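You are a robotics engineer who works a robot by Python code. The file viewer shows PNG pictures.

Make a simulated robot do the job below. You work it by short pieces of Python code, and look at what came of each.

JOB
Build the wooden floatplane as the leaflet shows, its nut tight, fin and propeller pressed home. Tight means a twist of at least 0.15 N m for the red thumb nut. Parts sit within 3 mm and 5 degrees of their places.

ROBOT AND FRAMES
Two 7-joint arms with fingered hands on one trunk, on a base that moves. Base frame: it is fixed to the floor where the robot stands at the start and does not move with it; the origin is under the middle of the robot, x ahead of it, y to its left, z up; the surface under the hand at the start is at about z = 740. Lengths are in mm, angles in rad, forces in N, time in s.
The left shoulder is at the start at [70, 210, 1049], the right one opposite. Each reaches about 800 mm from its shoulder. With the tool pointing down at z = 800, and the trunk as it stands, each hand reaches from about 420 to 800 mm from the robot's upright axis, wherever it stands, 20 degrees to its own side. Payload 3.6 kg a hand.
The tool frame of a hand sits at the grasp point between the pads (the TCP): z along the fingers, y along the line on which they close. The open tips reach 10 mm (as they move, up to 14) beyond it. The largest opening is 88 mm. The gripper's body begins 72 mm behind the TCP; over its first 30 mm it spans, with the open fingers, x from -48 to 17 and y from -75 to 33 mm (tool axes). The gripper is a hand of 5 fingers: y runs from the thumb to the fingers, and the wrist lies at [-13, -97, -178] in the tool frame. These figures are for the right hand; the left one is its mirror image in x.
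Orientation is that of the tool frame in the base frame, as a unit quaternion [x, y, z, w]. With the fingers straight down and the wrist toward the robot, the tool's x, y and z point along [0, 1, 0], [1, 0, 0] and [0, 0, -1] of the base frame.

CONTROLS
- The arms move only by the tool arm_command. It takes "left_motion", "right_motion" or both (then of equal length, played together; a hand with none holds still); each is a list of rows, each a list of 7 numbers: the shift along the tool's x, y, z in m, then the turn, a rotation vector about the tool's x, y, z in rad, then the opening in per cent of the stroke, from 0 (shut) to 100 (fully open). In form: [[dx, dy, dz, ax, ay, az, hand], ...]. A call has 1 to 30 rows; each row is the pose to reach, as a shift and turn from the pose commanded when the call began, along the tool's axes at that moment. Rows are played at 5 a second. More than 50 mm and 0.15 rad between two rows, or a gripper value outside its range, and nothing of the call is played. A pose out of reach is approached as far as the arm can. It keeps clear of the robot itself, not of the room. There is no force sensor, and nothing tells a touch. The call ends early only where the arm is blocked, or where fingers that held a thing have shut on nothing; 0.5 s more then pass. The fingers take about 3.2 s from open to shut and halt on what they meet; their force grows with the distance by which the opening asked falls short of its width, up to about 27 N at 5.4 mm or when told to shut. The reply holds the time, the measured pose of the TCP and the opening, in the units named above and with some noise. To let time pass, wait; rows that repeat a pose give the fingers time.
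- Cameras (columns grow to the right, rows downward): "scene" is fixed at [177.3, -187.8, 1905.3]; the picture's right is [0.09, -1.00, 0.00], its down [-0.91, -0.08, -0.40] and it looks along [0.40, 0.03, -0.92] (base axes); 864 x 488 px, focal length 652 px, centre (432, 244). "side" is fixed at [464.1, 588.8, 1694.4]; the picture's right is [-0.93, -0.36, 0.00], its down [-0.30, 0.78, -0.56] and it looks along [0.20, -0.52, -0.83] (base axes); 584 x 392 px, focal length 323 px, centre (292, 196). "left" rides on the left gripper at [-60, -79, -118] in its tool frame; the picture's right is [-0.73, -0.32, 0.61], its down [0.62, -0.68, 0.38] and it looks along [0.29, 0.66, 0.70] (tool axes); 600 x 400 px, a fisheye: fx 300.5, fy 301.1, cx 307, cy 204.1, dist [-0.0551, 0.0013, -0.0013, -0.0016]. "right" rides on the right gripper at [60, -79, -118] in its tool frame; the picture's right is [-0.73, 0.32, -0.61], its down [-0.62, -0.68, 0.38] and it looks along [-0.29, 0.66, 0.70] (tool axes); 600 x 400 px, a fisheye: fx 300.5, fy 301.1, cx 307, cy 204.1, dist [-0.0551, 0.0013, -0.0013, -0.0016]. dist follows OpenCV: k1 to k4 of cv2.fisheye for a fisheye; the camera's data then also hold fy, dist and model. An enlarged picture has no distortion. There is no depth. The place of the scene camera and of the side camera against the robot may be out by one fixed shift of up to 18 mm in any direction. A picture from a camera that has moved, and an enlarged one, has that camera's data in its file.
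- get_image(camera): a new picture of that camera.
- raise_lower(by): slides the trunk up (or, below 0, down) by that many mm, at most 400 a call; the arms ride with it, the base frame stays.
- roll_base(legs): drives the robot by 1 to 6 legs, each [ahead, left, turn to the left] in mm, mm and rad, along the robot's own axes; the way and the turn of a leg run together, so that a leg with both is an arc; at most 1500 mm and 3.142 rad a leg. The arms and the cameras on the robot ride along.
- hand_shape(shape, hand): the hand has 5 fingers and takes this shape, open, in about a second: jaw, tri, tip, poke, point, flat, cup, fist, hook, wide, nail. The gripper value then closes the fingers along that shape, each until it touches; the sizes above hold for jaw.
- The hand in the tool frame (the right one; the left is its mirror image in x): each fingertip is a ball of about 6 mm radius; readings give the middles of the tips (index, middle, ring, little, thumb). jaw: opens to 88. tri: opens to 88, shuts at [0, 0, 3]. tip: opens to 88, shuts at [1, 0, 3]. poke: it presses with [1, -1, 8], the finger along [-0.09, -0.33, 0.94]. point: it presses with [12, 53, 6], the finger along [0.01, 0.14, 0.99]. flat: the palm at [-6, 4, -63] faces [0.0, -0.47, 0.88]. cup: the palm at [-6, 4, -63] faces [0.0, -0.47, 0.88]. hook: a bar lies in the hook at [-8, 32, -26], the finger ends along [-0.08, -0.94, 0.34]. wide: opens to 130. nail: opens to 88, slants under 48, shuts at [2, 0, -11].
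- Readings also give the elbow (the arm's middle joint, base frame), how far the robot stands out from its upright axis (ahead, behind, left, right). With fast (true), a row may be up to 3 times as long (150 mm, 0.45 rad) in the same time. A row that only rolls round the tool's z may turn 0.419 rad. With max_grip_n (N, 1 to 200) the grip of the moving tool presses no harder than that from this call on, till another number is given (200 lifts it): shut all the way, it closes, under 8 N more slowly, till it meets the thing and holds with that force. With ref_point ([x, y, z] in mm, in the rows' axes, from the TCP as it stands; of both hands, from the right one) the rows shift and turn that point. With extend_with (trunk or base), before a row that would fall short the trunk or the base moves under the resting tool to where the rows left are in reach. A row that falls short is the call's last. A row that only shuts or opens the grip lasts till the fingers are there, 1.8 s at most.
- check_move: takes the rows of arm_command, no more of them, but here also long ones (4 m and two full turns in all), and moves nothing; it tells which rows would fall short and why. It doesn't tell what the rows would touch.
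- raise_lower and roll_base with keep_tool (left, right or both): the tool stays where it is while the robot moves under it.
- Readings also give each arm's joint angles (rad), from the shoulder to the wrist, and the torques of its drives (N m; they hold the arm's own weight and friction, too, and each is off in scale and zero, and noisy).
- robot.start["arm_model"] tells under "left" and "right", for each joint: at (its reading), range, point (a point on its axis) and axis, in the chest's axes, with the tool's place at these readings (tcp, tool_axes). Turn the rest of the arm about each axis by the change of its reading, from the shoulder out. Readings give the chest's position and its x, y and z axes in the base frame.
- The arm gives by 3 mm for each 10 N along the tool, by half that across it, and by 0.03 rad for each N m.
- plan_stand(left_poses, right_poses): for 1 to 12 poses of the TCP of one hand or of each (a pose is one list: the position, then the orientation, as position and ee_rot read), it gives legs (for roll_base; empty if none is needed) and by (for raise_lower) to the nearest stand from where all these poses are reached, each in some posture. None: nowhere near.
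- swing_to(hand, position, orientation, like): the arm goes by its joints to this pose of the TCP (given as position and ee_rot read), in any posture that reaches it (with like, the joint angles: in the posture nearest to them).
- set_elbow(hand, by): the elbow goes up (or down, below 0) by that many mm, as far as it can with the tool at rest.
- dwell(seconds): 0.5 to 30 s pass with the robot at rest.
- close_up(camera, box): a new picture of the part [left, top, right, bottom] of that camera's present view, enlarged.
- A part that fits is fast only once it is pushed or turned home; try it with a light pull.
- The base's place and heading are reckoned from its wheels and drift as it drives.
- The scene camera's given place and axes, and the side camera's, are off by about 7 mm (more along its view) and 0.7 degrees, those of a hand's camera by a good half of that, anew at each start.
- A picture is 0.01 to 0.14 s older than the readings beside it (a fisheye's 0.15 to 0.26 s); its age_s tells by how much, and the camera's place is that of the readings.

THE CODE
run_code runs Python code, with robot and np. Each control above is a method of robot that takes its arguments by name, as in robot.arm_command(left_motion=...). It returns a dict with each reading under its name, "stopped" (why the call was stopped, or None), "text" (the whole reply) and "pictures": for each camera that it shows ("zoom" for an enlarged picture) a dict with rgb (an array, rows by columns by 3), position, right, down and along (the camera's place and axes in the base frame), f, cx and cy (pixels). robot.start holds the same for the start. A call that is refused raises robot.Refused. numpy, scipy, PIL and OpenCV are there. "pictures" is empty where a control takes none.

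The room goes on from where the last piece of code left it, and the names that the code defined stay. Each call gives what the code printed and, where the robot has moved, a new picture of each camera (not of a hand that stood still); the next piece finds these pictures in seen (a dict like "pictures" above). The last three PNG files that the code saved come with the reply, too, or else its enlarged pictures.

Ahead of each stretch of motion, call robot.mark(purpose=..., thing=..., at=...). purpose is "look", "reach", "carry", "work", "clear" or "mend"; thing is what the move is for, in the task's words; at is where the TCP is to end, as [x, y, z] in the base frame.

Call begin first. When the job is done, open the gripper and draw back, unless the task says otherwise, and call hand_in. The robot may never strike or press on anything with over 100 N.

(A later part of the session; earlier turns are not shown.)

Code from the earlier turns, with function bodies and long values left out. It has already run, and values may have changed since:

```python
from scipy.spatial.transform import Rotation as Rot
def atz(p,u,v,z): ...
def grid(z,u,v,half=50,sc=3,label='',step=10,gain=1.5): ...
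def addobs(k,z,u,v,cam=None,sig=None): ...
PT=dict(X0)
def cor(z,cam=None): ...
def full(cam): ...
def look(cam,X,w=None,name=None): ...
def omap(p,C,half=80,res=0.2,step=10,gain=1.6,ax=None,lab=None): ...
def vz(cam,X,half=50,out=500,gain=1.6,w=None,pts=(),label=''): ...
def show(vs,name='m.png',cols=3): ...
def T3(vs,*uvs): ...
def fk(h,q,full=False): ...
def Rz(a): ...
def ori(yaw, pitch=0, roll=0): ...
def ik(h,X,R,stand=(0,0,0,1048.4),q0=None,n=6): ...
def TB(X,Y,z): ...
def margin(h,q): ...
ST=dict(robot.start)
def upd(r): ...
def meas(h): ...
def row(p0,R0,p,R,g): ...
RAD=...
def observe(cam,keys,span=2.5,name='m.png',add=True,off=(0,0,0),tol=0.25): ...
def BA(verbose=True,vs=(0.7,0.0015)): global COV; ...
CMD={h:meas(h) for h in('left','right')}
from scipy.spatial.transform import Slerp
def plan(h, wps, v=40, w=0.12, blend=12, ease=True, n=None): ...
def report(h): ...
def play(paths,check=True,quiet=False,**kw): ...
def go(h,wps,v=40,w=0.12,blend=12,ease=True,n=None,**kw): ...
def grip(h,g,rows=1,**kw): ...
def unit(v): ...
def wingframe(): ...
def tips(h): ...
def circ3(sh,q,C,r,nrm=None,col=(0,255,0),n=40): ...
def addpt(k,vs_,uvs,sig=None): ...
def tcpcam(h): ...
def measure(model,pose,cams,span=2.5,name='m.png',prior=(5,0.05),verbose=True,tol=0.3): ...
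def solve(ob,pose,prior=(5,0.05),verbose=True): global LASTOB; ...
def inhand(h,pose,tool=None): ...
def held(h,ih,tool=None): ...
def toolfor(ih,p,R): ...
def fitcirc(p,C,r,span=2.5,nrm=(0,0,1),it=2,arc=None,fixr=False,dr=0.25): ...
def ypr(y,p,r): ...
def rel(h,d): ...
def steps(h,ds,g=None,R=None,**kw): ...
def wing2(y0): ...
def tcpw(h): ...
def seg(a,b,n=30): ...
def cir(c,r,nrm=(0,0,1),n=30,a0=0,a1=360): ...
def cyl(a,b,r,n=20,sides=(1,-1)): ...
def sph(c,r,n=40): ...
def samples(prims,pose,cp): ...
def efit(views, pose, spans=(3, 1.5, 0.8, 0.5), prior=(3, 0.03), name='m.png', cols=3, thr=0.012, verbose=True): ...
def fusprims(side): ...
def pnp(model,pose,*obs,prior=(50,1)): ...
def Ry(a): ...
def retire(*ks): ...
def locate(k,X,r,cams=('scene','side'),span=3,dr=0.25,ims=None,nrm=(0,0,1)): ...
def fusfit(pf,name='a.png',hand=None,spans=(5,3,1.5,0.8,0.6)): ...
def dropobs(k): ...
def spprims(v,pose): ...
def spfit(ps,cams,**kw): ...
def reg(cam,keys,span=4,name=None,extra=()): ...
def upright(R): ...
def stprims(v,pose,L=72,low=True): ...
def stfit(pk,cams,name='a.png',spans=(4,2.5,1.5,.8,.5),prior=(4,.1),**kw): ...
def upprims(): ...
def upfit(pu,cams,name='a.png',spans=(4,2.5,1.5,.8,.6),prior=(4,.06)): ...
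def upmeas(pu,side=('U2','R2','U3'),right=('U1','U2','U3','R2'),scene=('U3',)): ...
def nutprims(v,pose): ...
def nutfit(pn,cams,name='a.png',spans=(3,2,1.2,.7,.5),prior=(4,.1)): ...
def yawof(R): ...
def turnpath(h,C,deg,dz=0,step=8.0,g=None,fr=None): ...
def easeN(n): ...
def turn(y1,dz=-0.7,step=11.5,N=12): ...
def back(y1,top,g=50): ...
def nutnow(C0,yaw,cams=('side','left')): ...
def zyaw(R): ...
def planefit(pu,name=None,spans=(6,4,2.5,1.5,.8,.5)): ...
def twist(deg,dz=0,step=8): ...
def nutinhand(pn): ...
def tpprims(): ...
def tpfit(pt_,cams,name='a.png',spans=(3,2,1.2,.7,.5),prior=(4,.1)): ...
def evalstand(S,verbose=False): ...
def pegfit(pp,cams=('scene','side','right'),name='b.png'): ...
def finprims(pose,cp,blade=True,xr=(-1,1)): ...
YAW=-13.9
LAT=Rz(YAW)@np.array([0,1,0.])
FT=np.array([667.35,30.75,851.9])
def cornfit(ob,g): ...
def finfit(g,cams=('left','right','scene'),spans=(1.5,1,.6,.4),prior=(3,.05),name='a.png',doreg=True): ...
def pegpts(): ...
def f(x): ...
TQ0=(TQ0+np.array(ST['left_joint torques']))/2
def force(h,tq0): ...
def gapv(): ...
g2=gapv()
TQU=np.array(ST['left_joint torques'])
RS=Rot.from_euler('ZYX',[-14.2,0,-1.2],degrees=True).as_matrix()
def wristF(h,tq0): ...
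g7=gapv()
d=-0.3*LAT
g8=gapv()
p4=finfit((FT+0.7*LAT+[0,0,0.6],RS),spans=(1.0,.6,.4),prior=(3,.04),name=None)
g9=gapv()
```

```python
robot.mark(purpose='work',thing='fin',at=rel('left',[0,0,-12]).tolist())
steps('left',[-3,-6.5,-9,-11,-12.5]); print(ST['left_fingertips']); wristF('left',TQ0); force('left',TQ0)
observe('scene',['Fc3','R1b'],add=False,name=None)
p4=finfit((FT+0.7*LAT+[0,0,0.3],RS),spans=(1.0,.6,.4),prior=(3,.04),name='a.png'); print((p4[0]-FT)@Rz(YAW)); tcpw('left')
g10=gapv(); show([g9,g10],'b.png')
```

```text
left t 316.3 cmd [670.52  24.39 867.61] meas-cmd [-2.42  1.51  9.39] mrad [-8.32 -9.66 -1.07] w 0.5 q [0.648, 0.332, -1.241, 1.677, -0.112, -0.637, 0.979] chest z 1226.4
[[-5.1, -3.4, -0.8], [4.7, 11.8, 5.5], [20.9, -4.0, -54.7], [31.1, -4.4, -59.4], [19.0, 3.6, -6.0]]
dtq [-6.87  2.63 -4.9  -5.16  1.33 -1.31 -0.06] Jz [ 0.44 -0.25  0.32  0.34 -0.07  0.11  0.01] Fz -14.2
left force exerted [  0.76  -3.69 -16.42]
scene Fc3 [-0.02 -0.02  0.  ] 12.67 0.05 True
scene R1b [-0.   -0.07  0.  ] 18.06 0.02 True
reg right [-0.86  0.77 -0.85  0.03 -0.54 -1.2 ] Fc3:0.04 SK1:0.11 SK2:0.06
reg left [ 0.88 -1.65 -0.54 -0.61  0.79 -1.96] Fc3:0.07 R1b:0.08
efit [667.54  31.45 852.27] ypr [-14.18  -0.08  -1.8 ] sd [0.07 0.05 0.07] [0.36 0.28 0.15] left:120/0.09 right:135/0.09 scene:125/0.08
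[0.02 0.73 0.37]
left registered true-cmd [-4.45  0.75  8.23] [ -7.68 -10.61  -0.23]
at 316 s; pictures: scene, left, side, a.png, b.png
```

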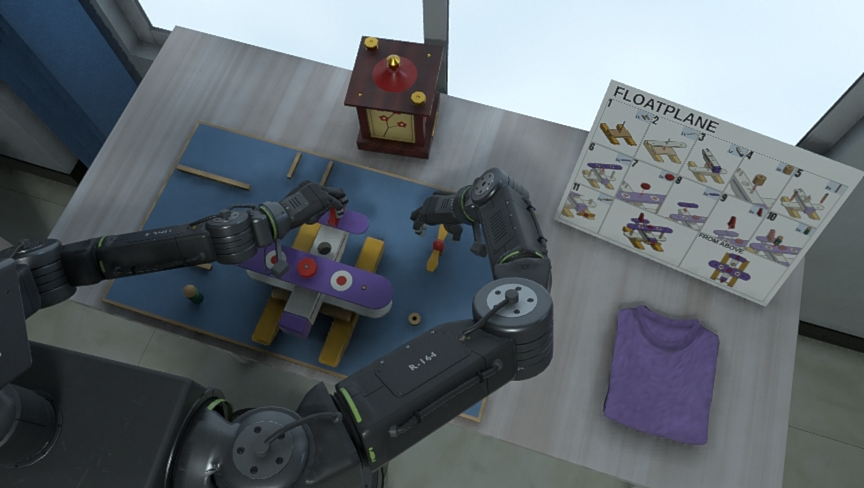

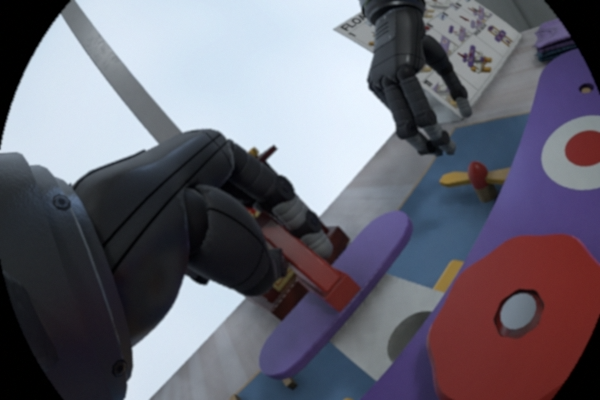

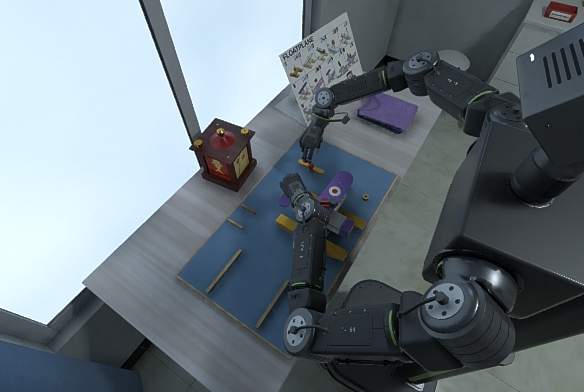

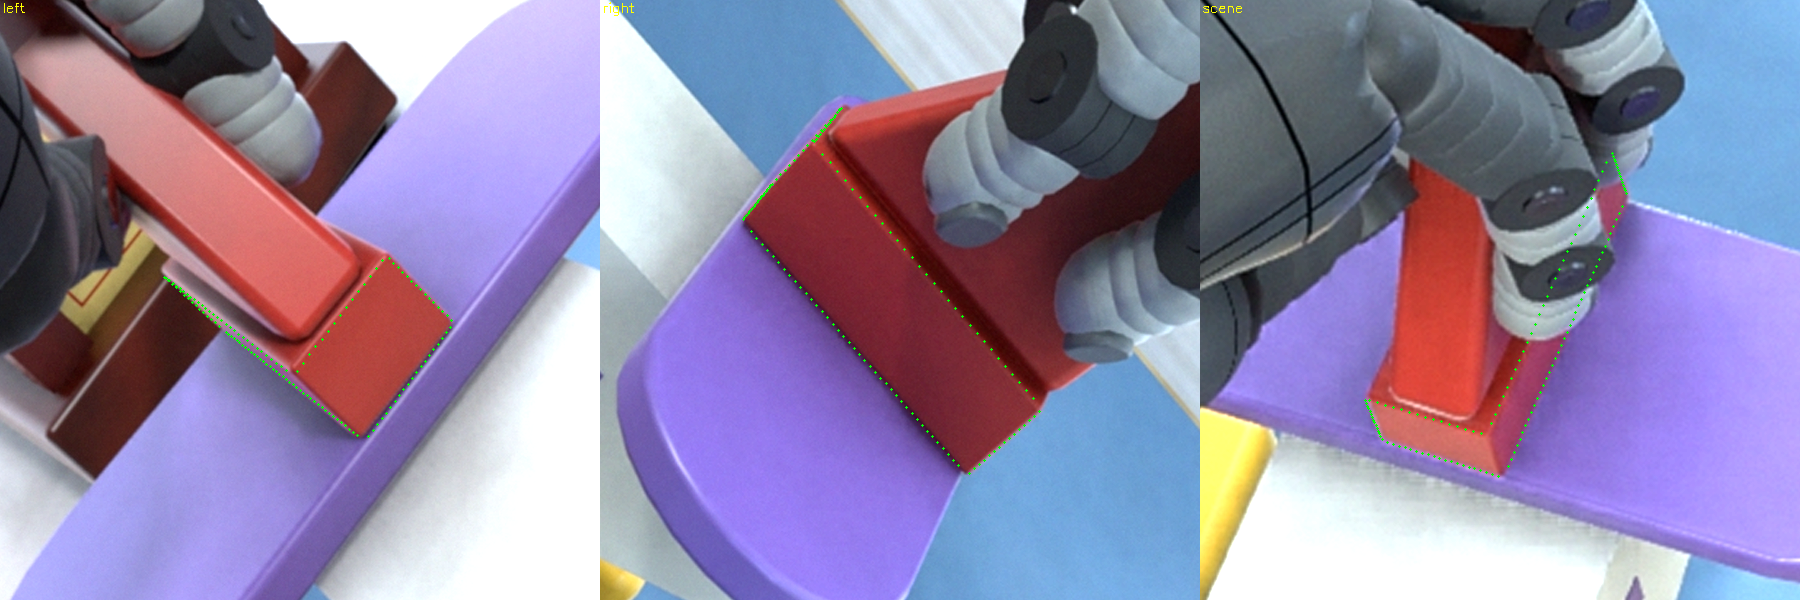

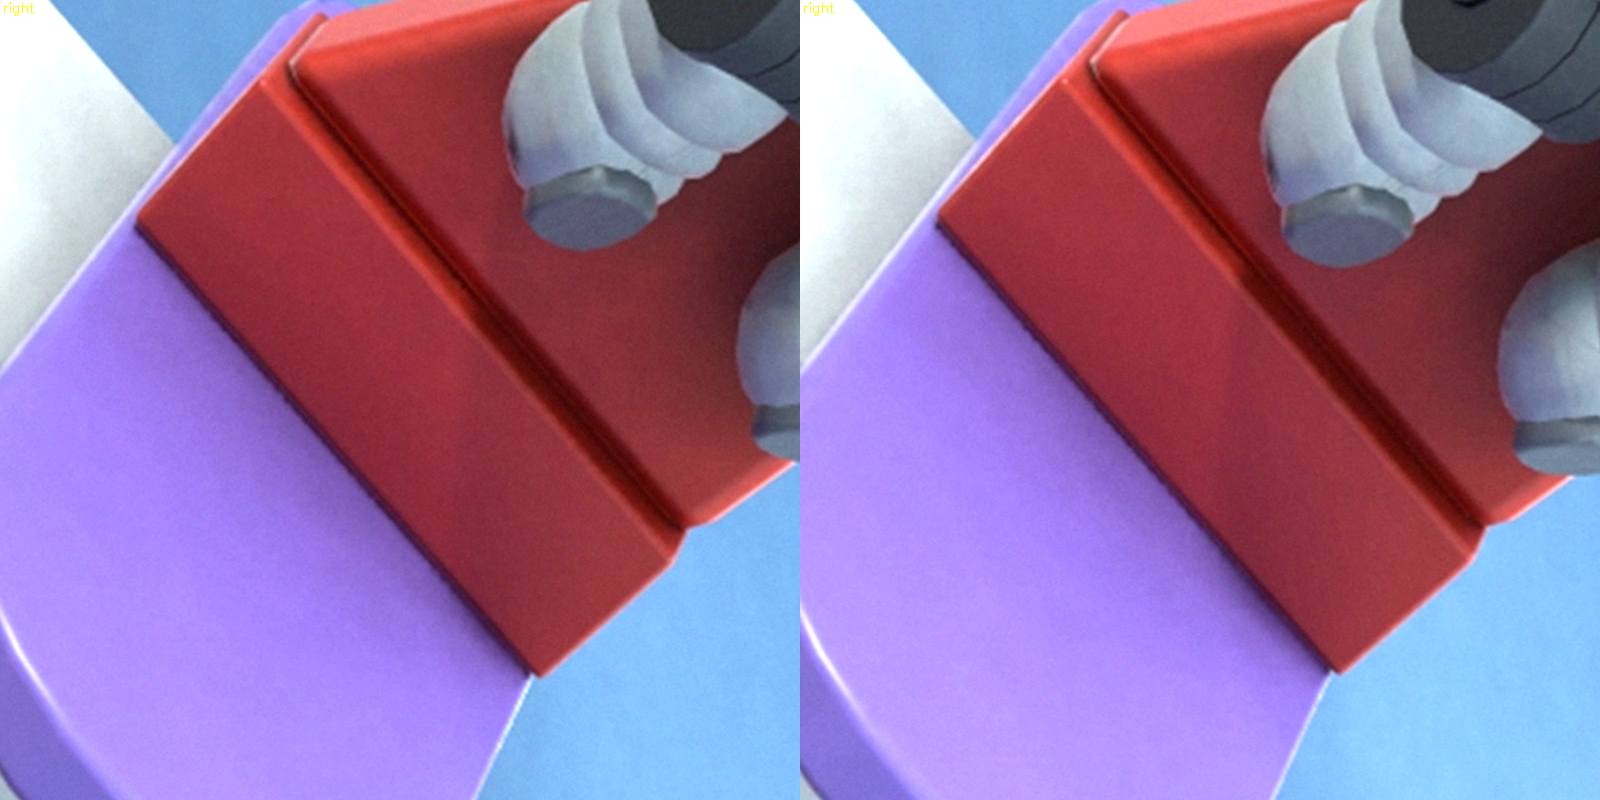

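```python
x,R=tcpw('left'); tp=np.array(ST['left_fingertips']); TF=((x+tp@R.T)-p4[0])@Rz(YAW); print(TF)
m0=tp[:2].mean(0); m1=np.array([-0.5,9.0,3.2]); M0=x+R@m0; M1=p4[0]+Rz(YAW)@[TF[:2,0].mean()-0.7,-10.0,TF[:2,2].mean()+0.7]
R0=CMD['left'][1]; R1=ori(YAW-90); sl=Slerp([0,1],Rot.from_matrix([R0,R1]))
e0=np.array([-3.7,0.7,3.4]); e1=np.array([-1.3,1.4,2.5])
def unb(t):
    Rt=sl(t).as_matrix(); return ((M0+[0,0,0.5])*(1-t)+M1*t-Rt@(m0*(1-t)+m1*t)-(e0*(1-t)+e1*t),Rt,0)
print(M0,M1,unb(0)[0]-CMD['left'][0],unb(.5)[0],unb(1)[0])
robot.mark(purpose='mend',thing='fin',at=unb(1)[0].tolist())
play({'left':[unb(t) for t in(0,0.04,0.1,0.17,0.24,0.31,0.37,0.4)]},max_grip_n=16); print(ST['left_fingertips'])
observe('scene',['Fc3','R1b'],add=False,name=None)
reg('right',['SK1','SK2','Fc3']); reg('left',['Fc3','R1b','R2b']); x,R=tcpw('left'); print(((x+np.array(ST['left_fingertips'])@R.T)-p4[0])@Rz(YAW))
g11=gapv(); show([g10,g11],'b.png')
```

```text
left registered true-cmd [-4.45  0.75  8.23] [ -7.68 -10.61  -0.23]
[[ -5.47  -9.07  22.82]
 [ 13.6   -9.32  24.61]
 [-14.05  30.05  67.29]
 [-10.85  40.32  70.54]
 [ 10.4    9.92  29.48]]
[669.28  21.54 875.98] [668.41  20.93 876.68] [-0.75  0.05  5.39] [669.77  27.12 874.56] [672.36  28.15 877.38]
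left t 318.4 cmd [669.55  26.64 874.13] meas-cmd [-1.35  0.46  4.57] mrad [-7.85 -7.36  5.22] w 0.2 q [1.171, 0.374, -1.714, 1.58, 0.606, -0.393, 0.646] chest z 1224.5
[[-9.2, 0.8, 1.7], [7.7, 10.5, 6.5], [20.9, -4.0, -54.7], [31.1, -4.4, -59.4], [17.8, -2.4, -2.0]]
scene Fc3 [ 0.28 -0.16  0.  ] 12.68 0.03 True
scene R1b [0.14 0.06 0.  ] 18.06 0.02 True
reg right [-0.92  0.55 -0.67  0.73 -0.44 -1.88] SK1:0.15 SK2:0.07 Fc3:0.06
reg left [ 0.03 -1.05 -0.43 -1.17  0.42 -3.42] Fc3:0.15 R1b:0.15
left registered true-cmd [-3.25  2.05  4.08] [-7.25 -4.37 10.43]
[[-7.22 -9.39 24.32]
 [12.8  -8.23 23.46]
 [ 2.57 25.85 76.97]
 [ 9.63 33.27 81.6 ]
 [12.18  9.75 27.6 ]]
at 318 s; pictures: scene, left, side, b.png
```

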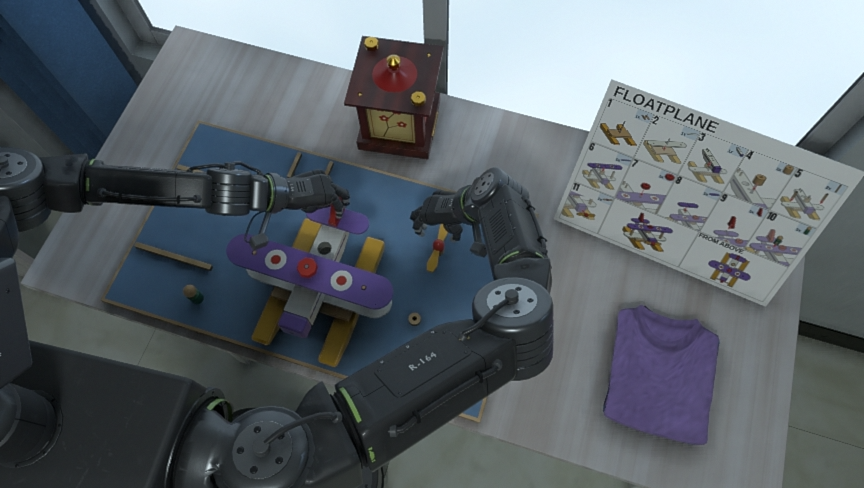

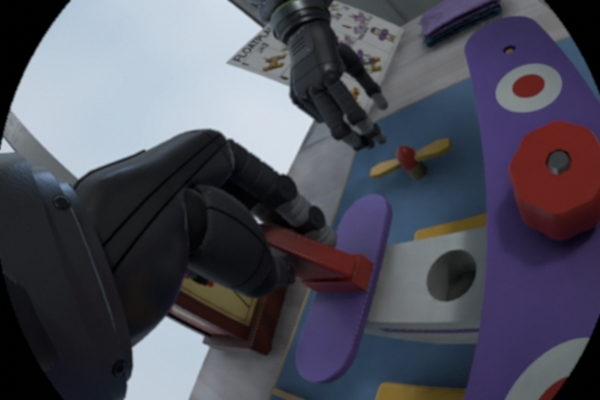

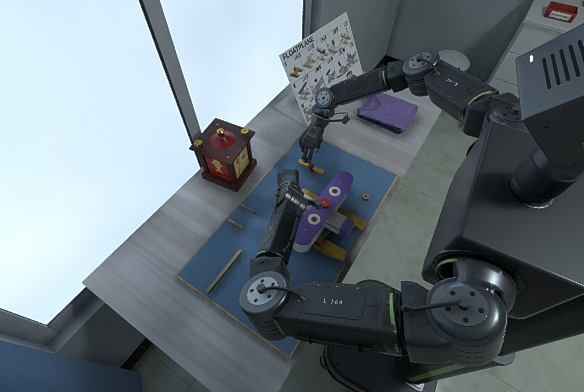

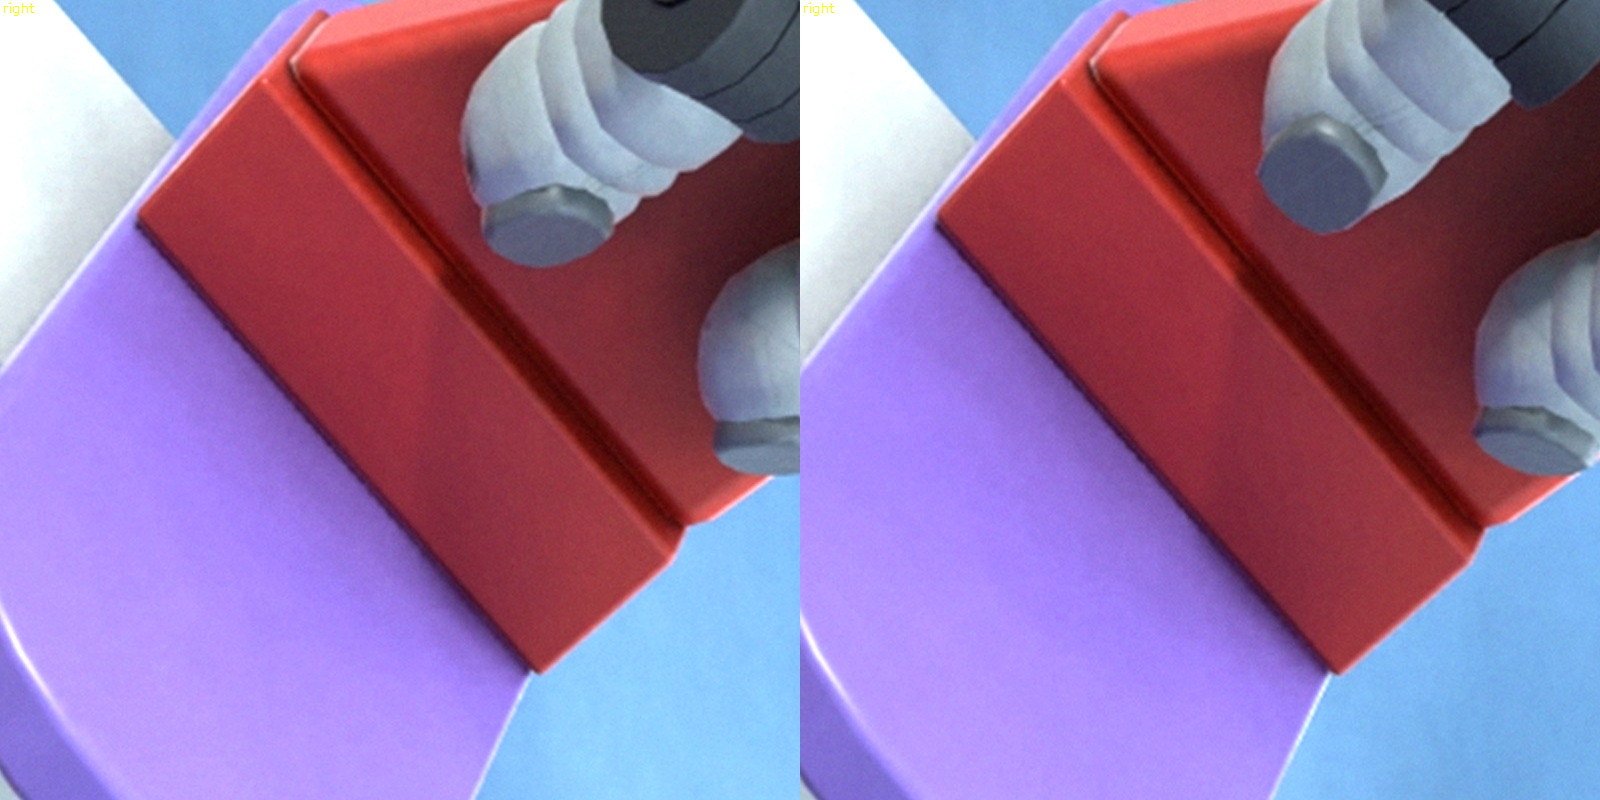

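```python
play({'left':[unb(t) for t in(0.43,0.49,0.56,0.63,0.70,0.76,0.8)]},max_grip_n=7); print(ST['left_fingertips'])
observe('scene',['Fc3','R1b'],add=False,name=None)
reg('right',['SK1','SK2','Fc3']); reg('left',['Fc3','R1b','R2b']); x,R=tcpw('left'); print(((x+np.array(ST['left_fingertips'])@R.T)-p4[0])@Rz(YAW))
g12=gapv(); show([g11,g12],'b.png')
```

```text
left t 320.3 cmd [671.07  28.09 876.14] meas-cmd [-1.37 -0.19  2.06] mrad [-6.43 -0.11  1.64] w 0.2 q [1.749, -0.054, -2.553, 1.314, 0.578, 0.298, 1.223] chest z 1223.4
[[-8.6, 7.4, 4.0], [6.1, 9.7, 5.4], [20.9, -4.0, -54.7], [31.1, -4.4, -59.4], [11.2, -8.8, 1.3]]
scene Fc3 [-0.57 -1.72  0.  ] 12.67 0.03 True
scene R1b [-1.36 -0.5   0.  ] 18.06 0.02 True
reg right [-0.82 -1.38 -0.85  1.84  0.96  0.77] SK1:0.17 SK2:0.13 Fc3:0.05
reg left [-0.12  0.45  0.1  -1.18 -0.12 -1.25] Fc3:0.07 R1b:1.51
left registered true-cmd [-1.54  1.66  1.28] [-6.94 -2.5   2.22]
[[ -4.39 -10.54  21.71]
 [ 10.53  -9.93  21.09]
 [ 18.91  12.57  79.76]
 [ 28.54  15.52  84.74]
 [ 11.62   9.54  23.27]]
at 320 s; pictures: scene, left, side, b.png
```

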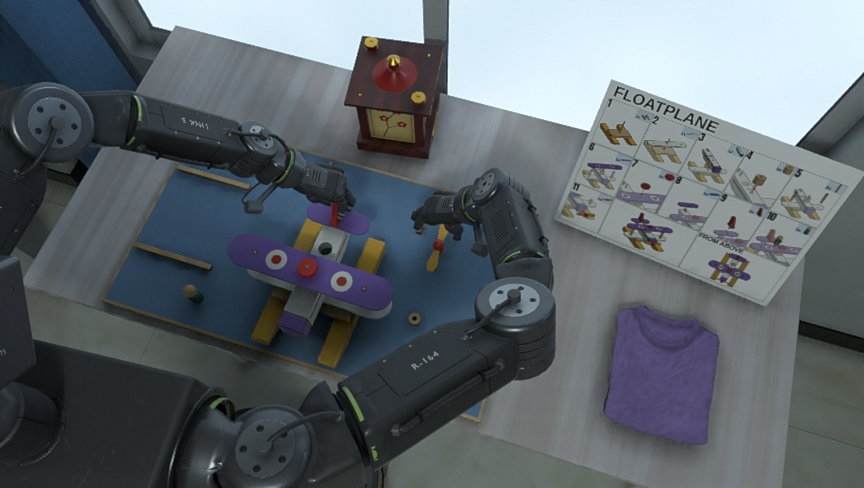

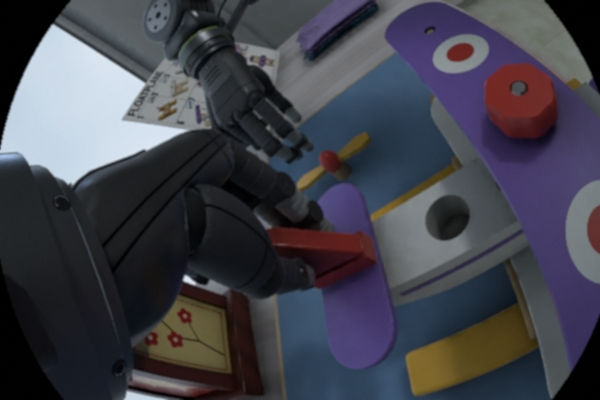

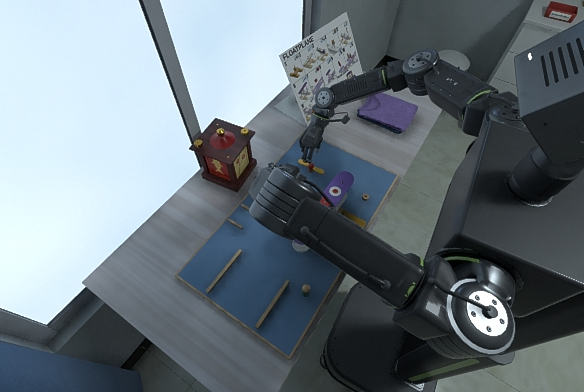

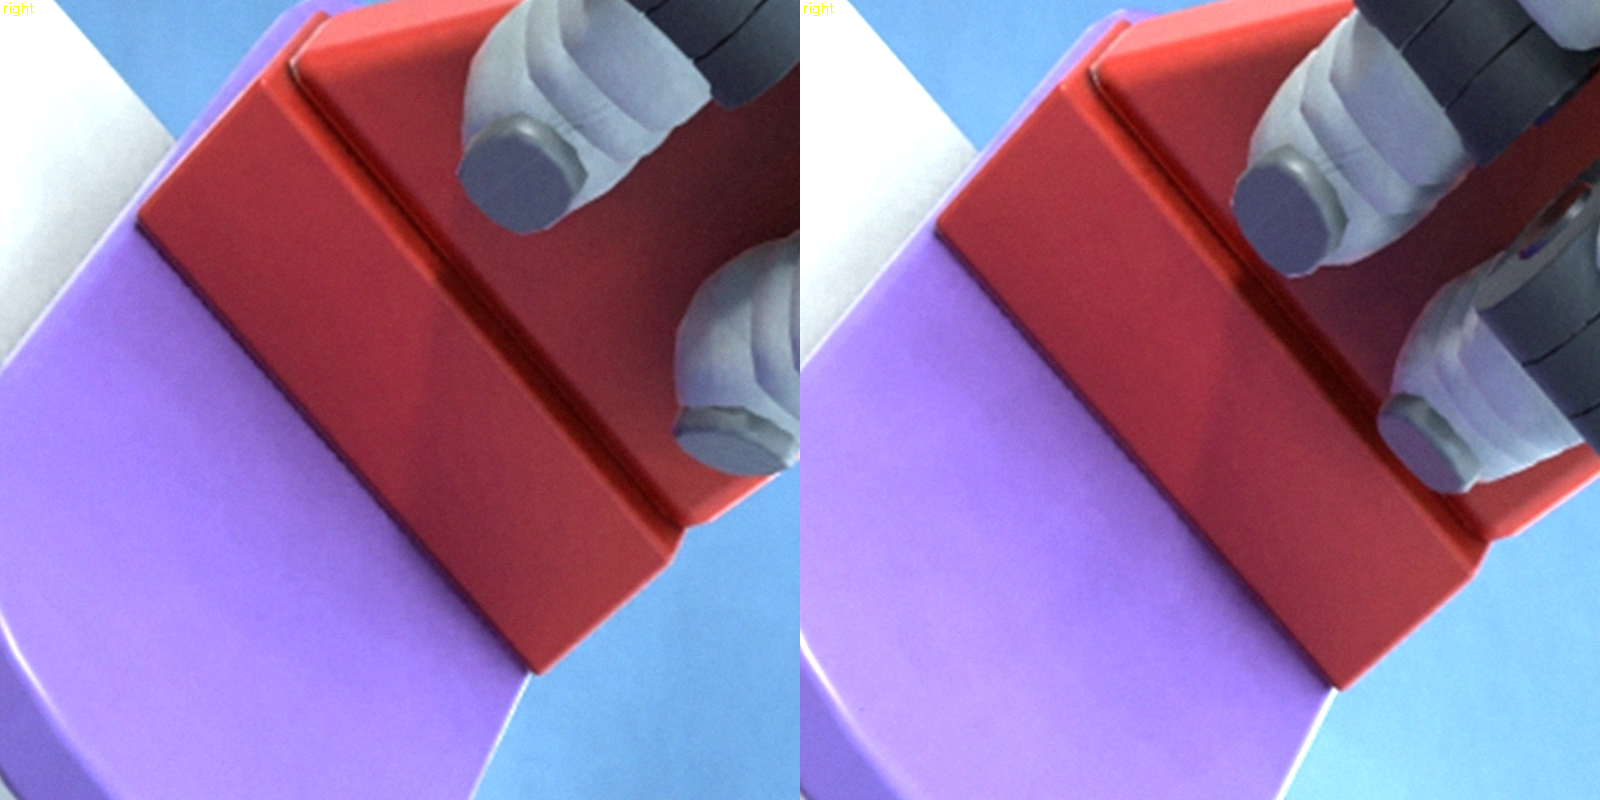

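```python
grip('left',26,max_grip_n=4); print(ST['left_fingertips'])
def replane(verbose=True):
    # landmarks of the plane from the scene camera at their known heights
    for k in('Fc3','R1b','R2b'):
        z=look('scene',PT[k]); C,rr,e=fitcirc(z,PT[k],RAD[k],span=5)
        good=abs(rr-RAD[k])<0.4 and e<0.12
        if verbose: print(k,C-PT[k],round(rr,2),round(e,2),good)
        if good: PT[k]=C
replane()
g13=None; reg('right',['SK1','SK2','Fc3']); g13=gapv(); show([g11,g13],'b.png')
p5=finfit((FT-2.2*LAT+[0,0,0.3],Rz(-1.2)@RS),spans=(2,1.0,.6,.4),prior=(3,.04),name='a.png'); print((p5[0]-FT)@Rz(YAW)); tcpw('left')
```

```text
left t 322.1 cmd [671.07  28.09 876.14] meas-cmd [-1.37 -0.19 -0.04] mrad [-4.4  -0.26 -0.33] w 23.0 q [1.749, -0.056, -2.555, 1.314, 0.581, 0.3, 1.22] chest z 1223.0
[[-8.4, 17.7, 3.2], [7.6, 17.7, 4.3], [21.6, -5.1, -47.2], [31.0, -5.5, -52.7], [-0.1, -18.4, 2.1]]
Fc3 [-0.58 -1.71  0.  ] 12.68 0.03 True
R1b [-1.36 -0.49  0.  ] 18.06 0.02 True
R2b [ 0.64 -0.99  0.  ] 18.07 0.02 True
reg right [-0.89 -1.87  0.52  1.43 -0.5   0.73] SK1:0.04 SK2:0.08 Fc3:0.05
reg right [-1.03 -1.93  0.52  1.37 -0.12  0.67] Fc3:0.04 SK1:0.05 SK2:0.08
reg left [ 0.   -0.43  1.4  -0.21 -0.65 -0.19] Fc3:0.05 R1b:0.05
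efit [666.63  28.69 852.39] ypr [-15.1    0.76  -1.36] sd [0.06 0.07 0.06] [0.35 0.28 0.23] left:113/0.11 right:131/0.09 scene:129/0.09
[-0.21 -2.17  0.49]
left registered true-cmd [-2.08  1.03  0.21] [-3.66 -2.95  0.3 ]
at 322 s; pictures: scene, left, side, b.png, a.png
```

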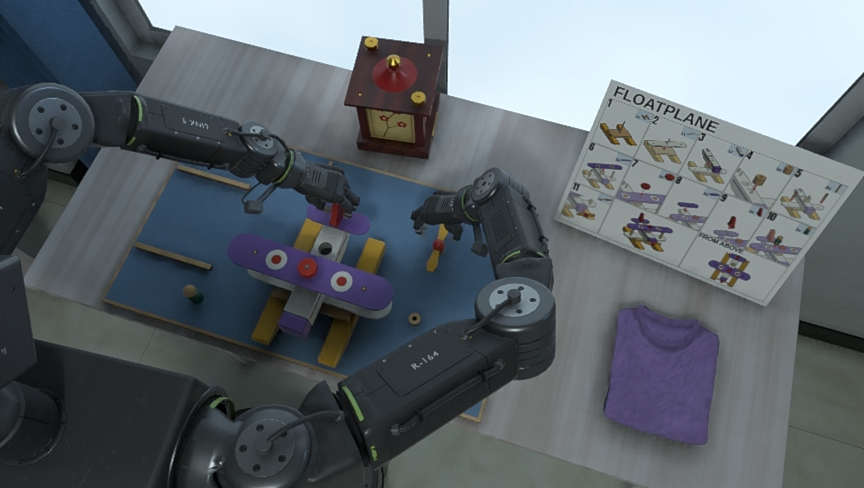

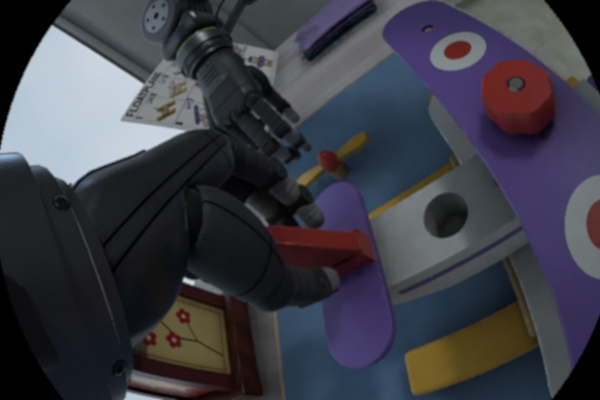

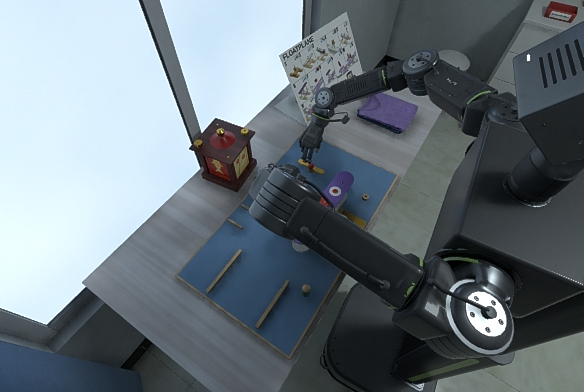

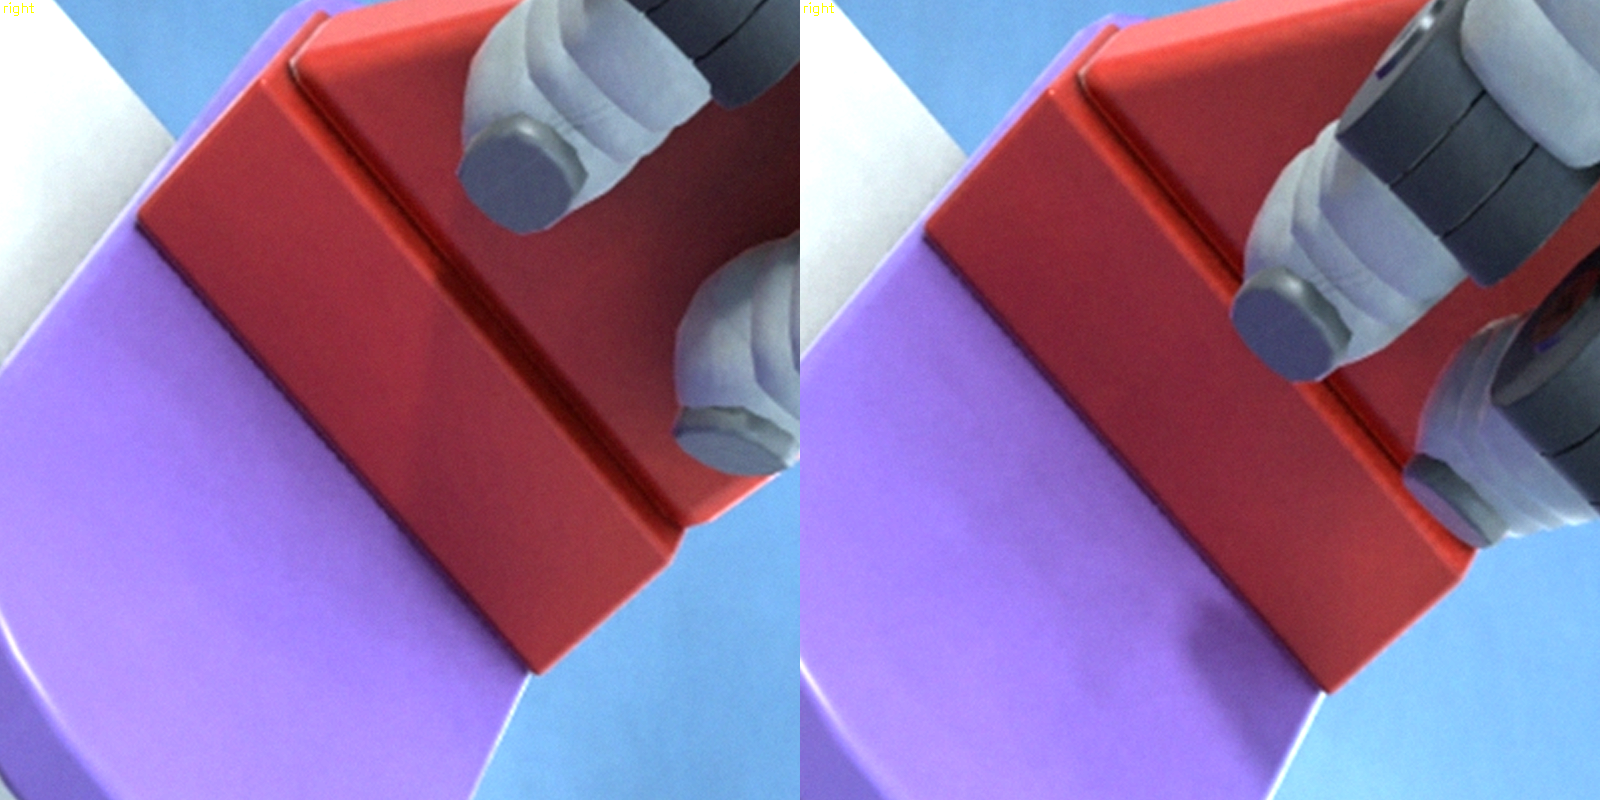

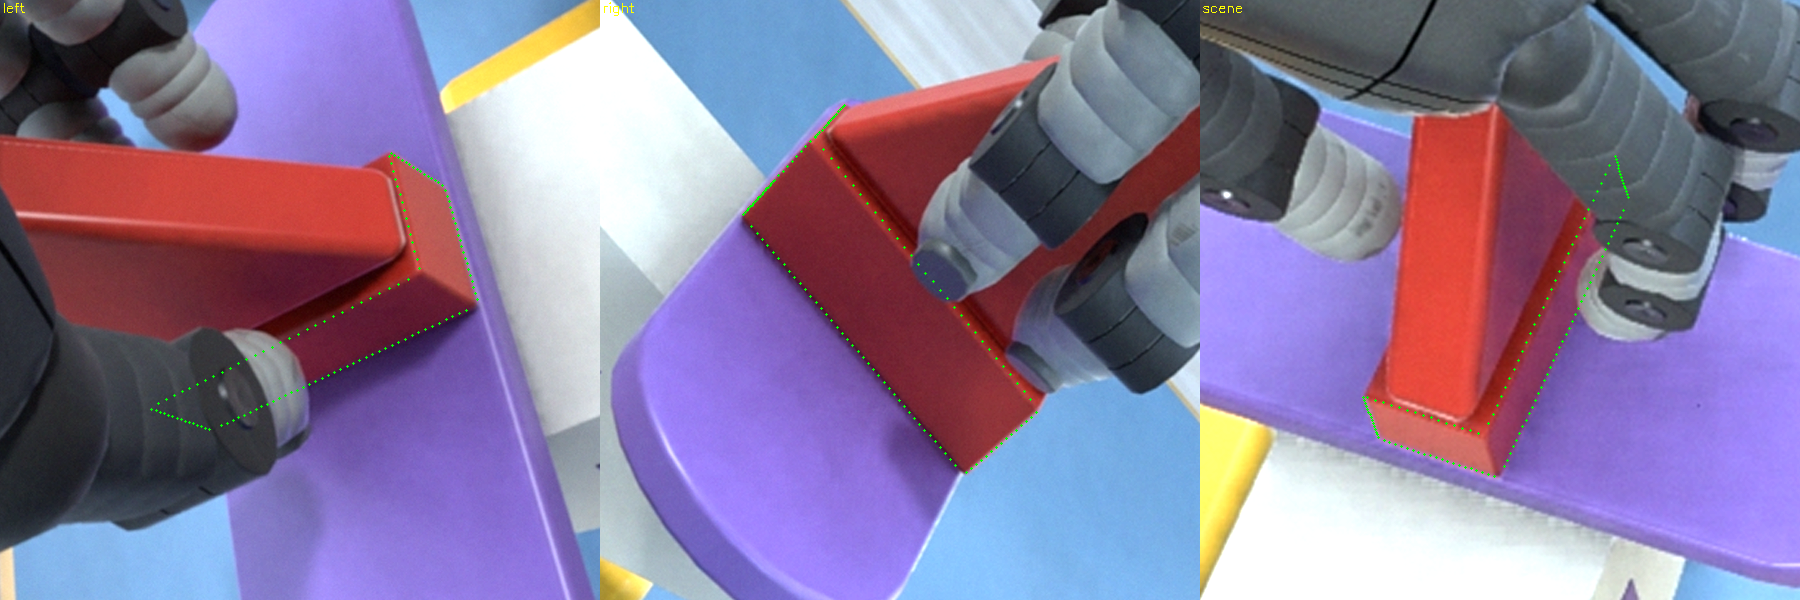

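```python
YAW=-14.85; AX=Rz(YAW)@np.array([1,0,0.]); LAT=Rz(YAW)@np.array([0,1,0.]); FT=np.array([666.63,28.69,851.9])
R1=ori(YAW-90); pt=FT+1.5*AX+[0,0,0.4+19+3]-np.array([-1.8,1.2,0.2])-0.3*LAT; print(pt-CMD['left'][0])
robot.mark(purpose='work',thing='fin',at=pt.tolist())
go('left',[(pt,R1,26)],v=10,w=0.08)
reg('left',['Fc3','R1b','R2b']); x,R=tcpw('left'); print(((x+np.array(ST['left_fingertips'])@R.T)-FT)@Rz(YAW)); TQ0=np.array(ST['left_joint torques'])
```

```text
[-1.26 -1.27 -2.04]
left t 323.6 cmd [669.8   26.82 874.1 ] meas-cmd [-0.1   1.38  1.2 ] mrad [2.24 1.72 2.53] w 22.7 q [1.716, -0.136, -2.564, 1.114, 0.171, 0.565, 1.52] chest z 1223.0
reg left [-0.09 -0.45  0.61 -1.05 -0.25 -0.26] Fc3:0.02 R1b:0.04 R2b:0.05
left registered true-cmd [-0.93  1.41  1.7 ] [2.81 3.82 3.32]
[[ -6.06 -17.6   20.71]
 [  9.93 -17.54  19.54]
 [ 22.88   6.61  71.02]
 [ 32.2    6.43  75.28]
 [  2.12  18.53  21.83]]
at 324 s; pictures: scene, left, side, 2038_zoom.png, 2039_zoom.png, 2040_zoom.png
```

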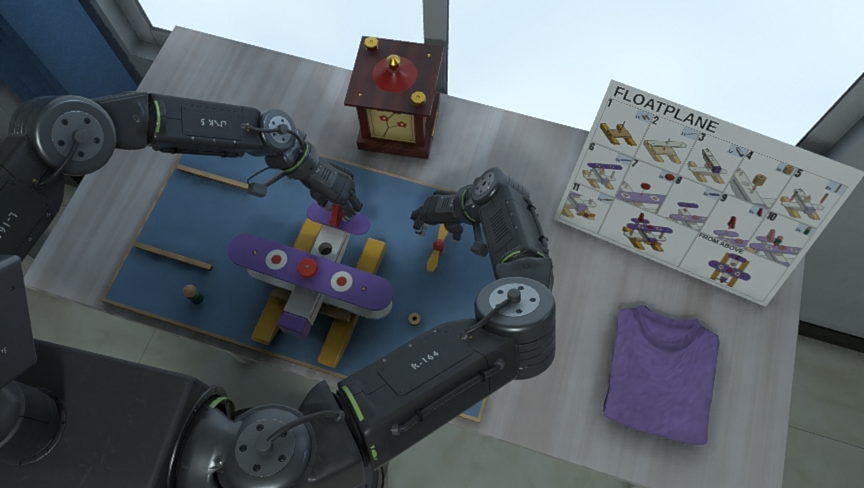

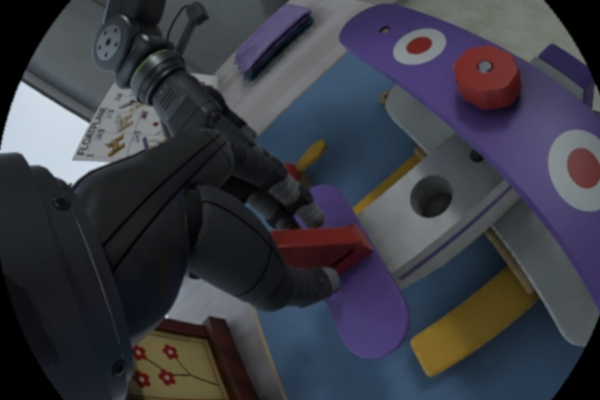

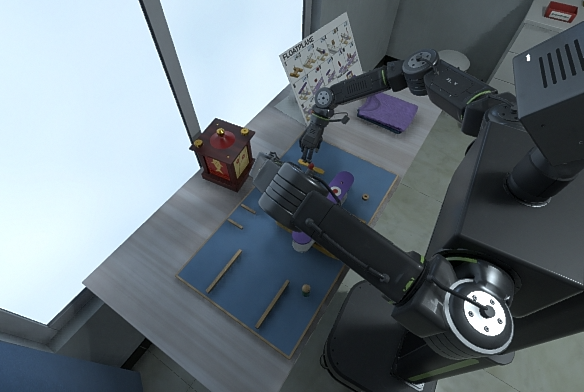

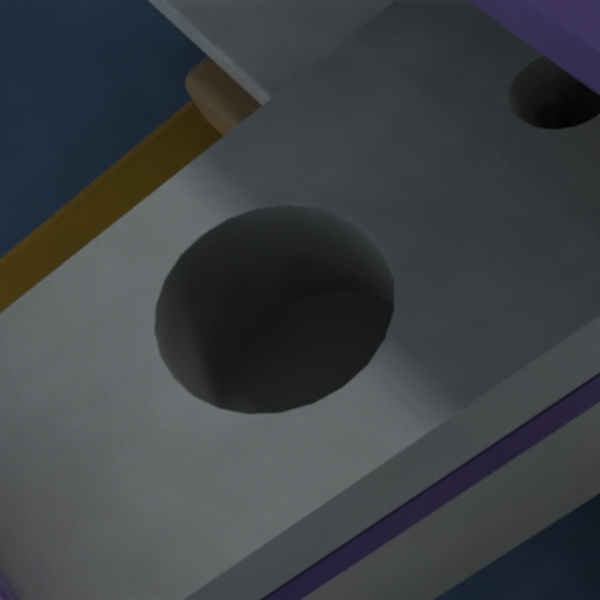

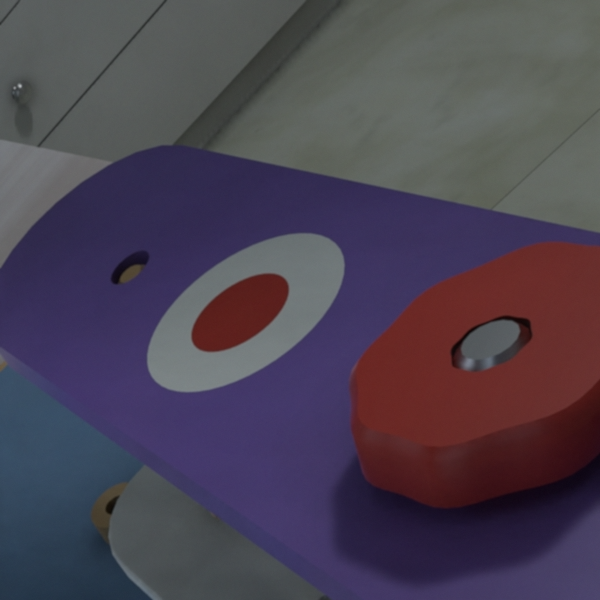

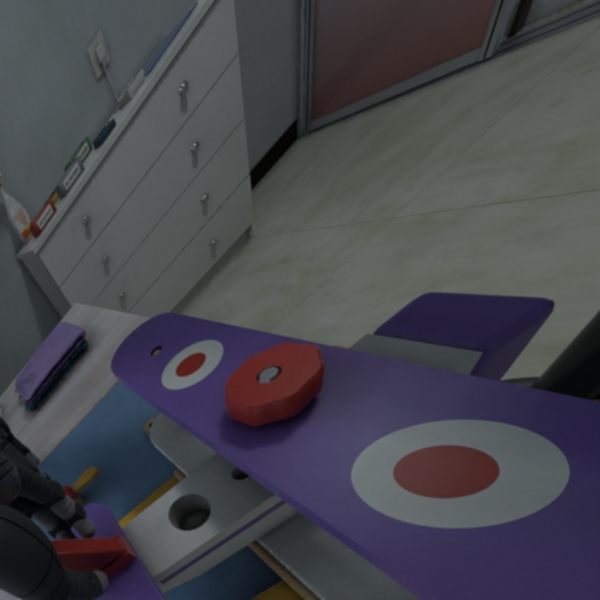

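```python
grip('left',0,max_grip_n=10); print(ST['left_fingertips']); wristF('left',TQ0)
steps('left',[-2,-4,-6,-8]); print(ST['left_fingertips']); wristF('left',TQ0); force('left',TQ0)
replane(); p5=finfit((FT+[0,0,0.4],p5[1]),spans=(1.0,.6,.4),prior=(3,.04),name='a.png'); print((p5[0]-FT)@Rz(YAW))
x,R=tcpw('left'); print(((x+np.array(ST['left_fingertips'])@R.T)-FT)@Rz(YAW))
g14=gapv(); show([g13,g14],'b.png')
```

```text
left t 325.2 cmd [669.8   26.82 874.1 ] meas-cmd [-2.4  -0.22  1.1 ] mrad [2.5  3.71 0.55] w 6.5 q [1.716, -0.136, -2.566, 1.115, 0.173, 0.565, 1.518] chest z 1222.9
[[-6.8, 8.2, 3.0], [7.1, 8.3, 4.1], [21.3, -6.2, -50.3], [29.5, -7.3, -55.0], [-0.5, -11.9, 3.2]]
dtq [ 0.77  0.92 -0.17 -1.11  0.09 -0.28  0.  ] Jz [ 0.44  0.05  0.24 -0.16  0.06  0.01  0.01] Fz 1.4
left t 326.4 cmd [669.8   26.82 866.1 ] meas-cmd [-1.7   0.18  7.5 ] mrad [0.   0.   2.53] w 6.2 q [1.669, -0.105, -2.487, 1.091, 0.007, 0.564, 1.611] chest z 1225.3
[[-7.1, 6.7, 3.0], [7.0, 6.6, 3.9], [20.7, -3.9, -54.9], [31.3, -5.9, -58.9], [-0.5, -11.9, 3.2]]
dtq [-5.02 -1.26 -2.25  0.26 -0.55 -0.43 -0.1 ] Jz [ 0.44  0.03  0.26 -0.15  0.06  0.01  0.01] Fz -9.8
left force exerted [  1.5   -2.56 -11.63]
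Fc3 [-0.05  0.    0.  ] 12.67 0.03 True
R1b [-0.03 -0.01  0.  ] 18.06 0.02 True
R2b [-0.02 -0.02  0.  ] 18.06 0.02 True
reg right [ 0.74 -0.16 -0.29  0.54  0.74  0.93] Fc3:0.02 SK1:0.06 SK2:0.05
reg left [-0.29 -1.   -0.17 -0.18 -0.1  -0.9 ] Fc3:0.03 R1b:0.00 R2b:0.05
efit [666.54  28.68 852.44] ypr [-15.64   0.08  -0.29] sd [0.05 0.07 0.05] [0.44 0.25 0.21] left:126/0.08 right:131/0.04 scene:110/0.12
[-0.08 -0.03  0.54]
left registered true-cmd [-1.97  0.53  7.43] [1.56 0.07 3.38]
[[-5.57 -7.71 18.63]
 [ 8.53 -7.56 17.72]
 [22.22  2.9  76.53]
 [32.81  4.93 80.53]
 [ 0.97 10.91 18.45]]
at 326 s; pictures: scene, left, side, a.png, b.png
```

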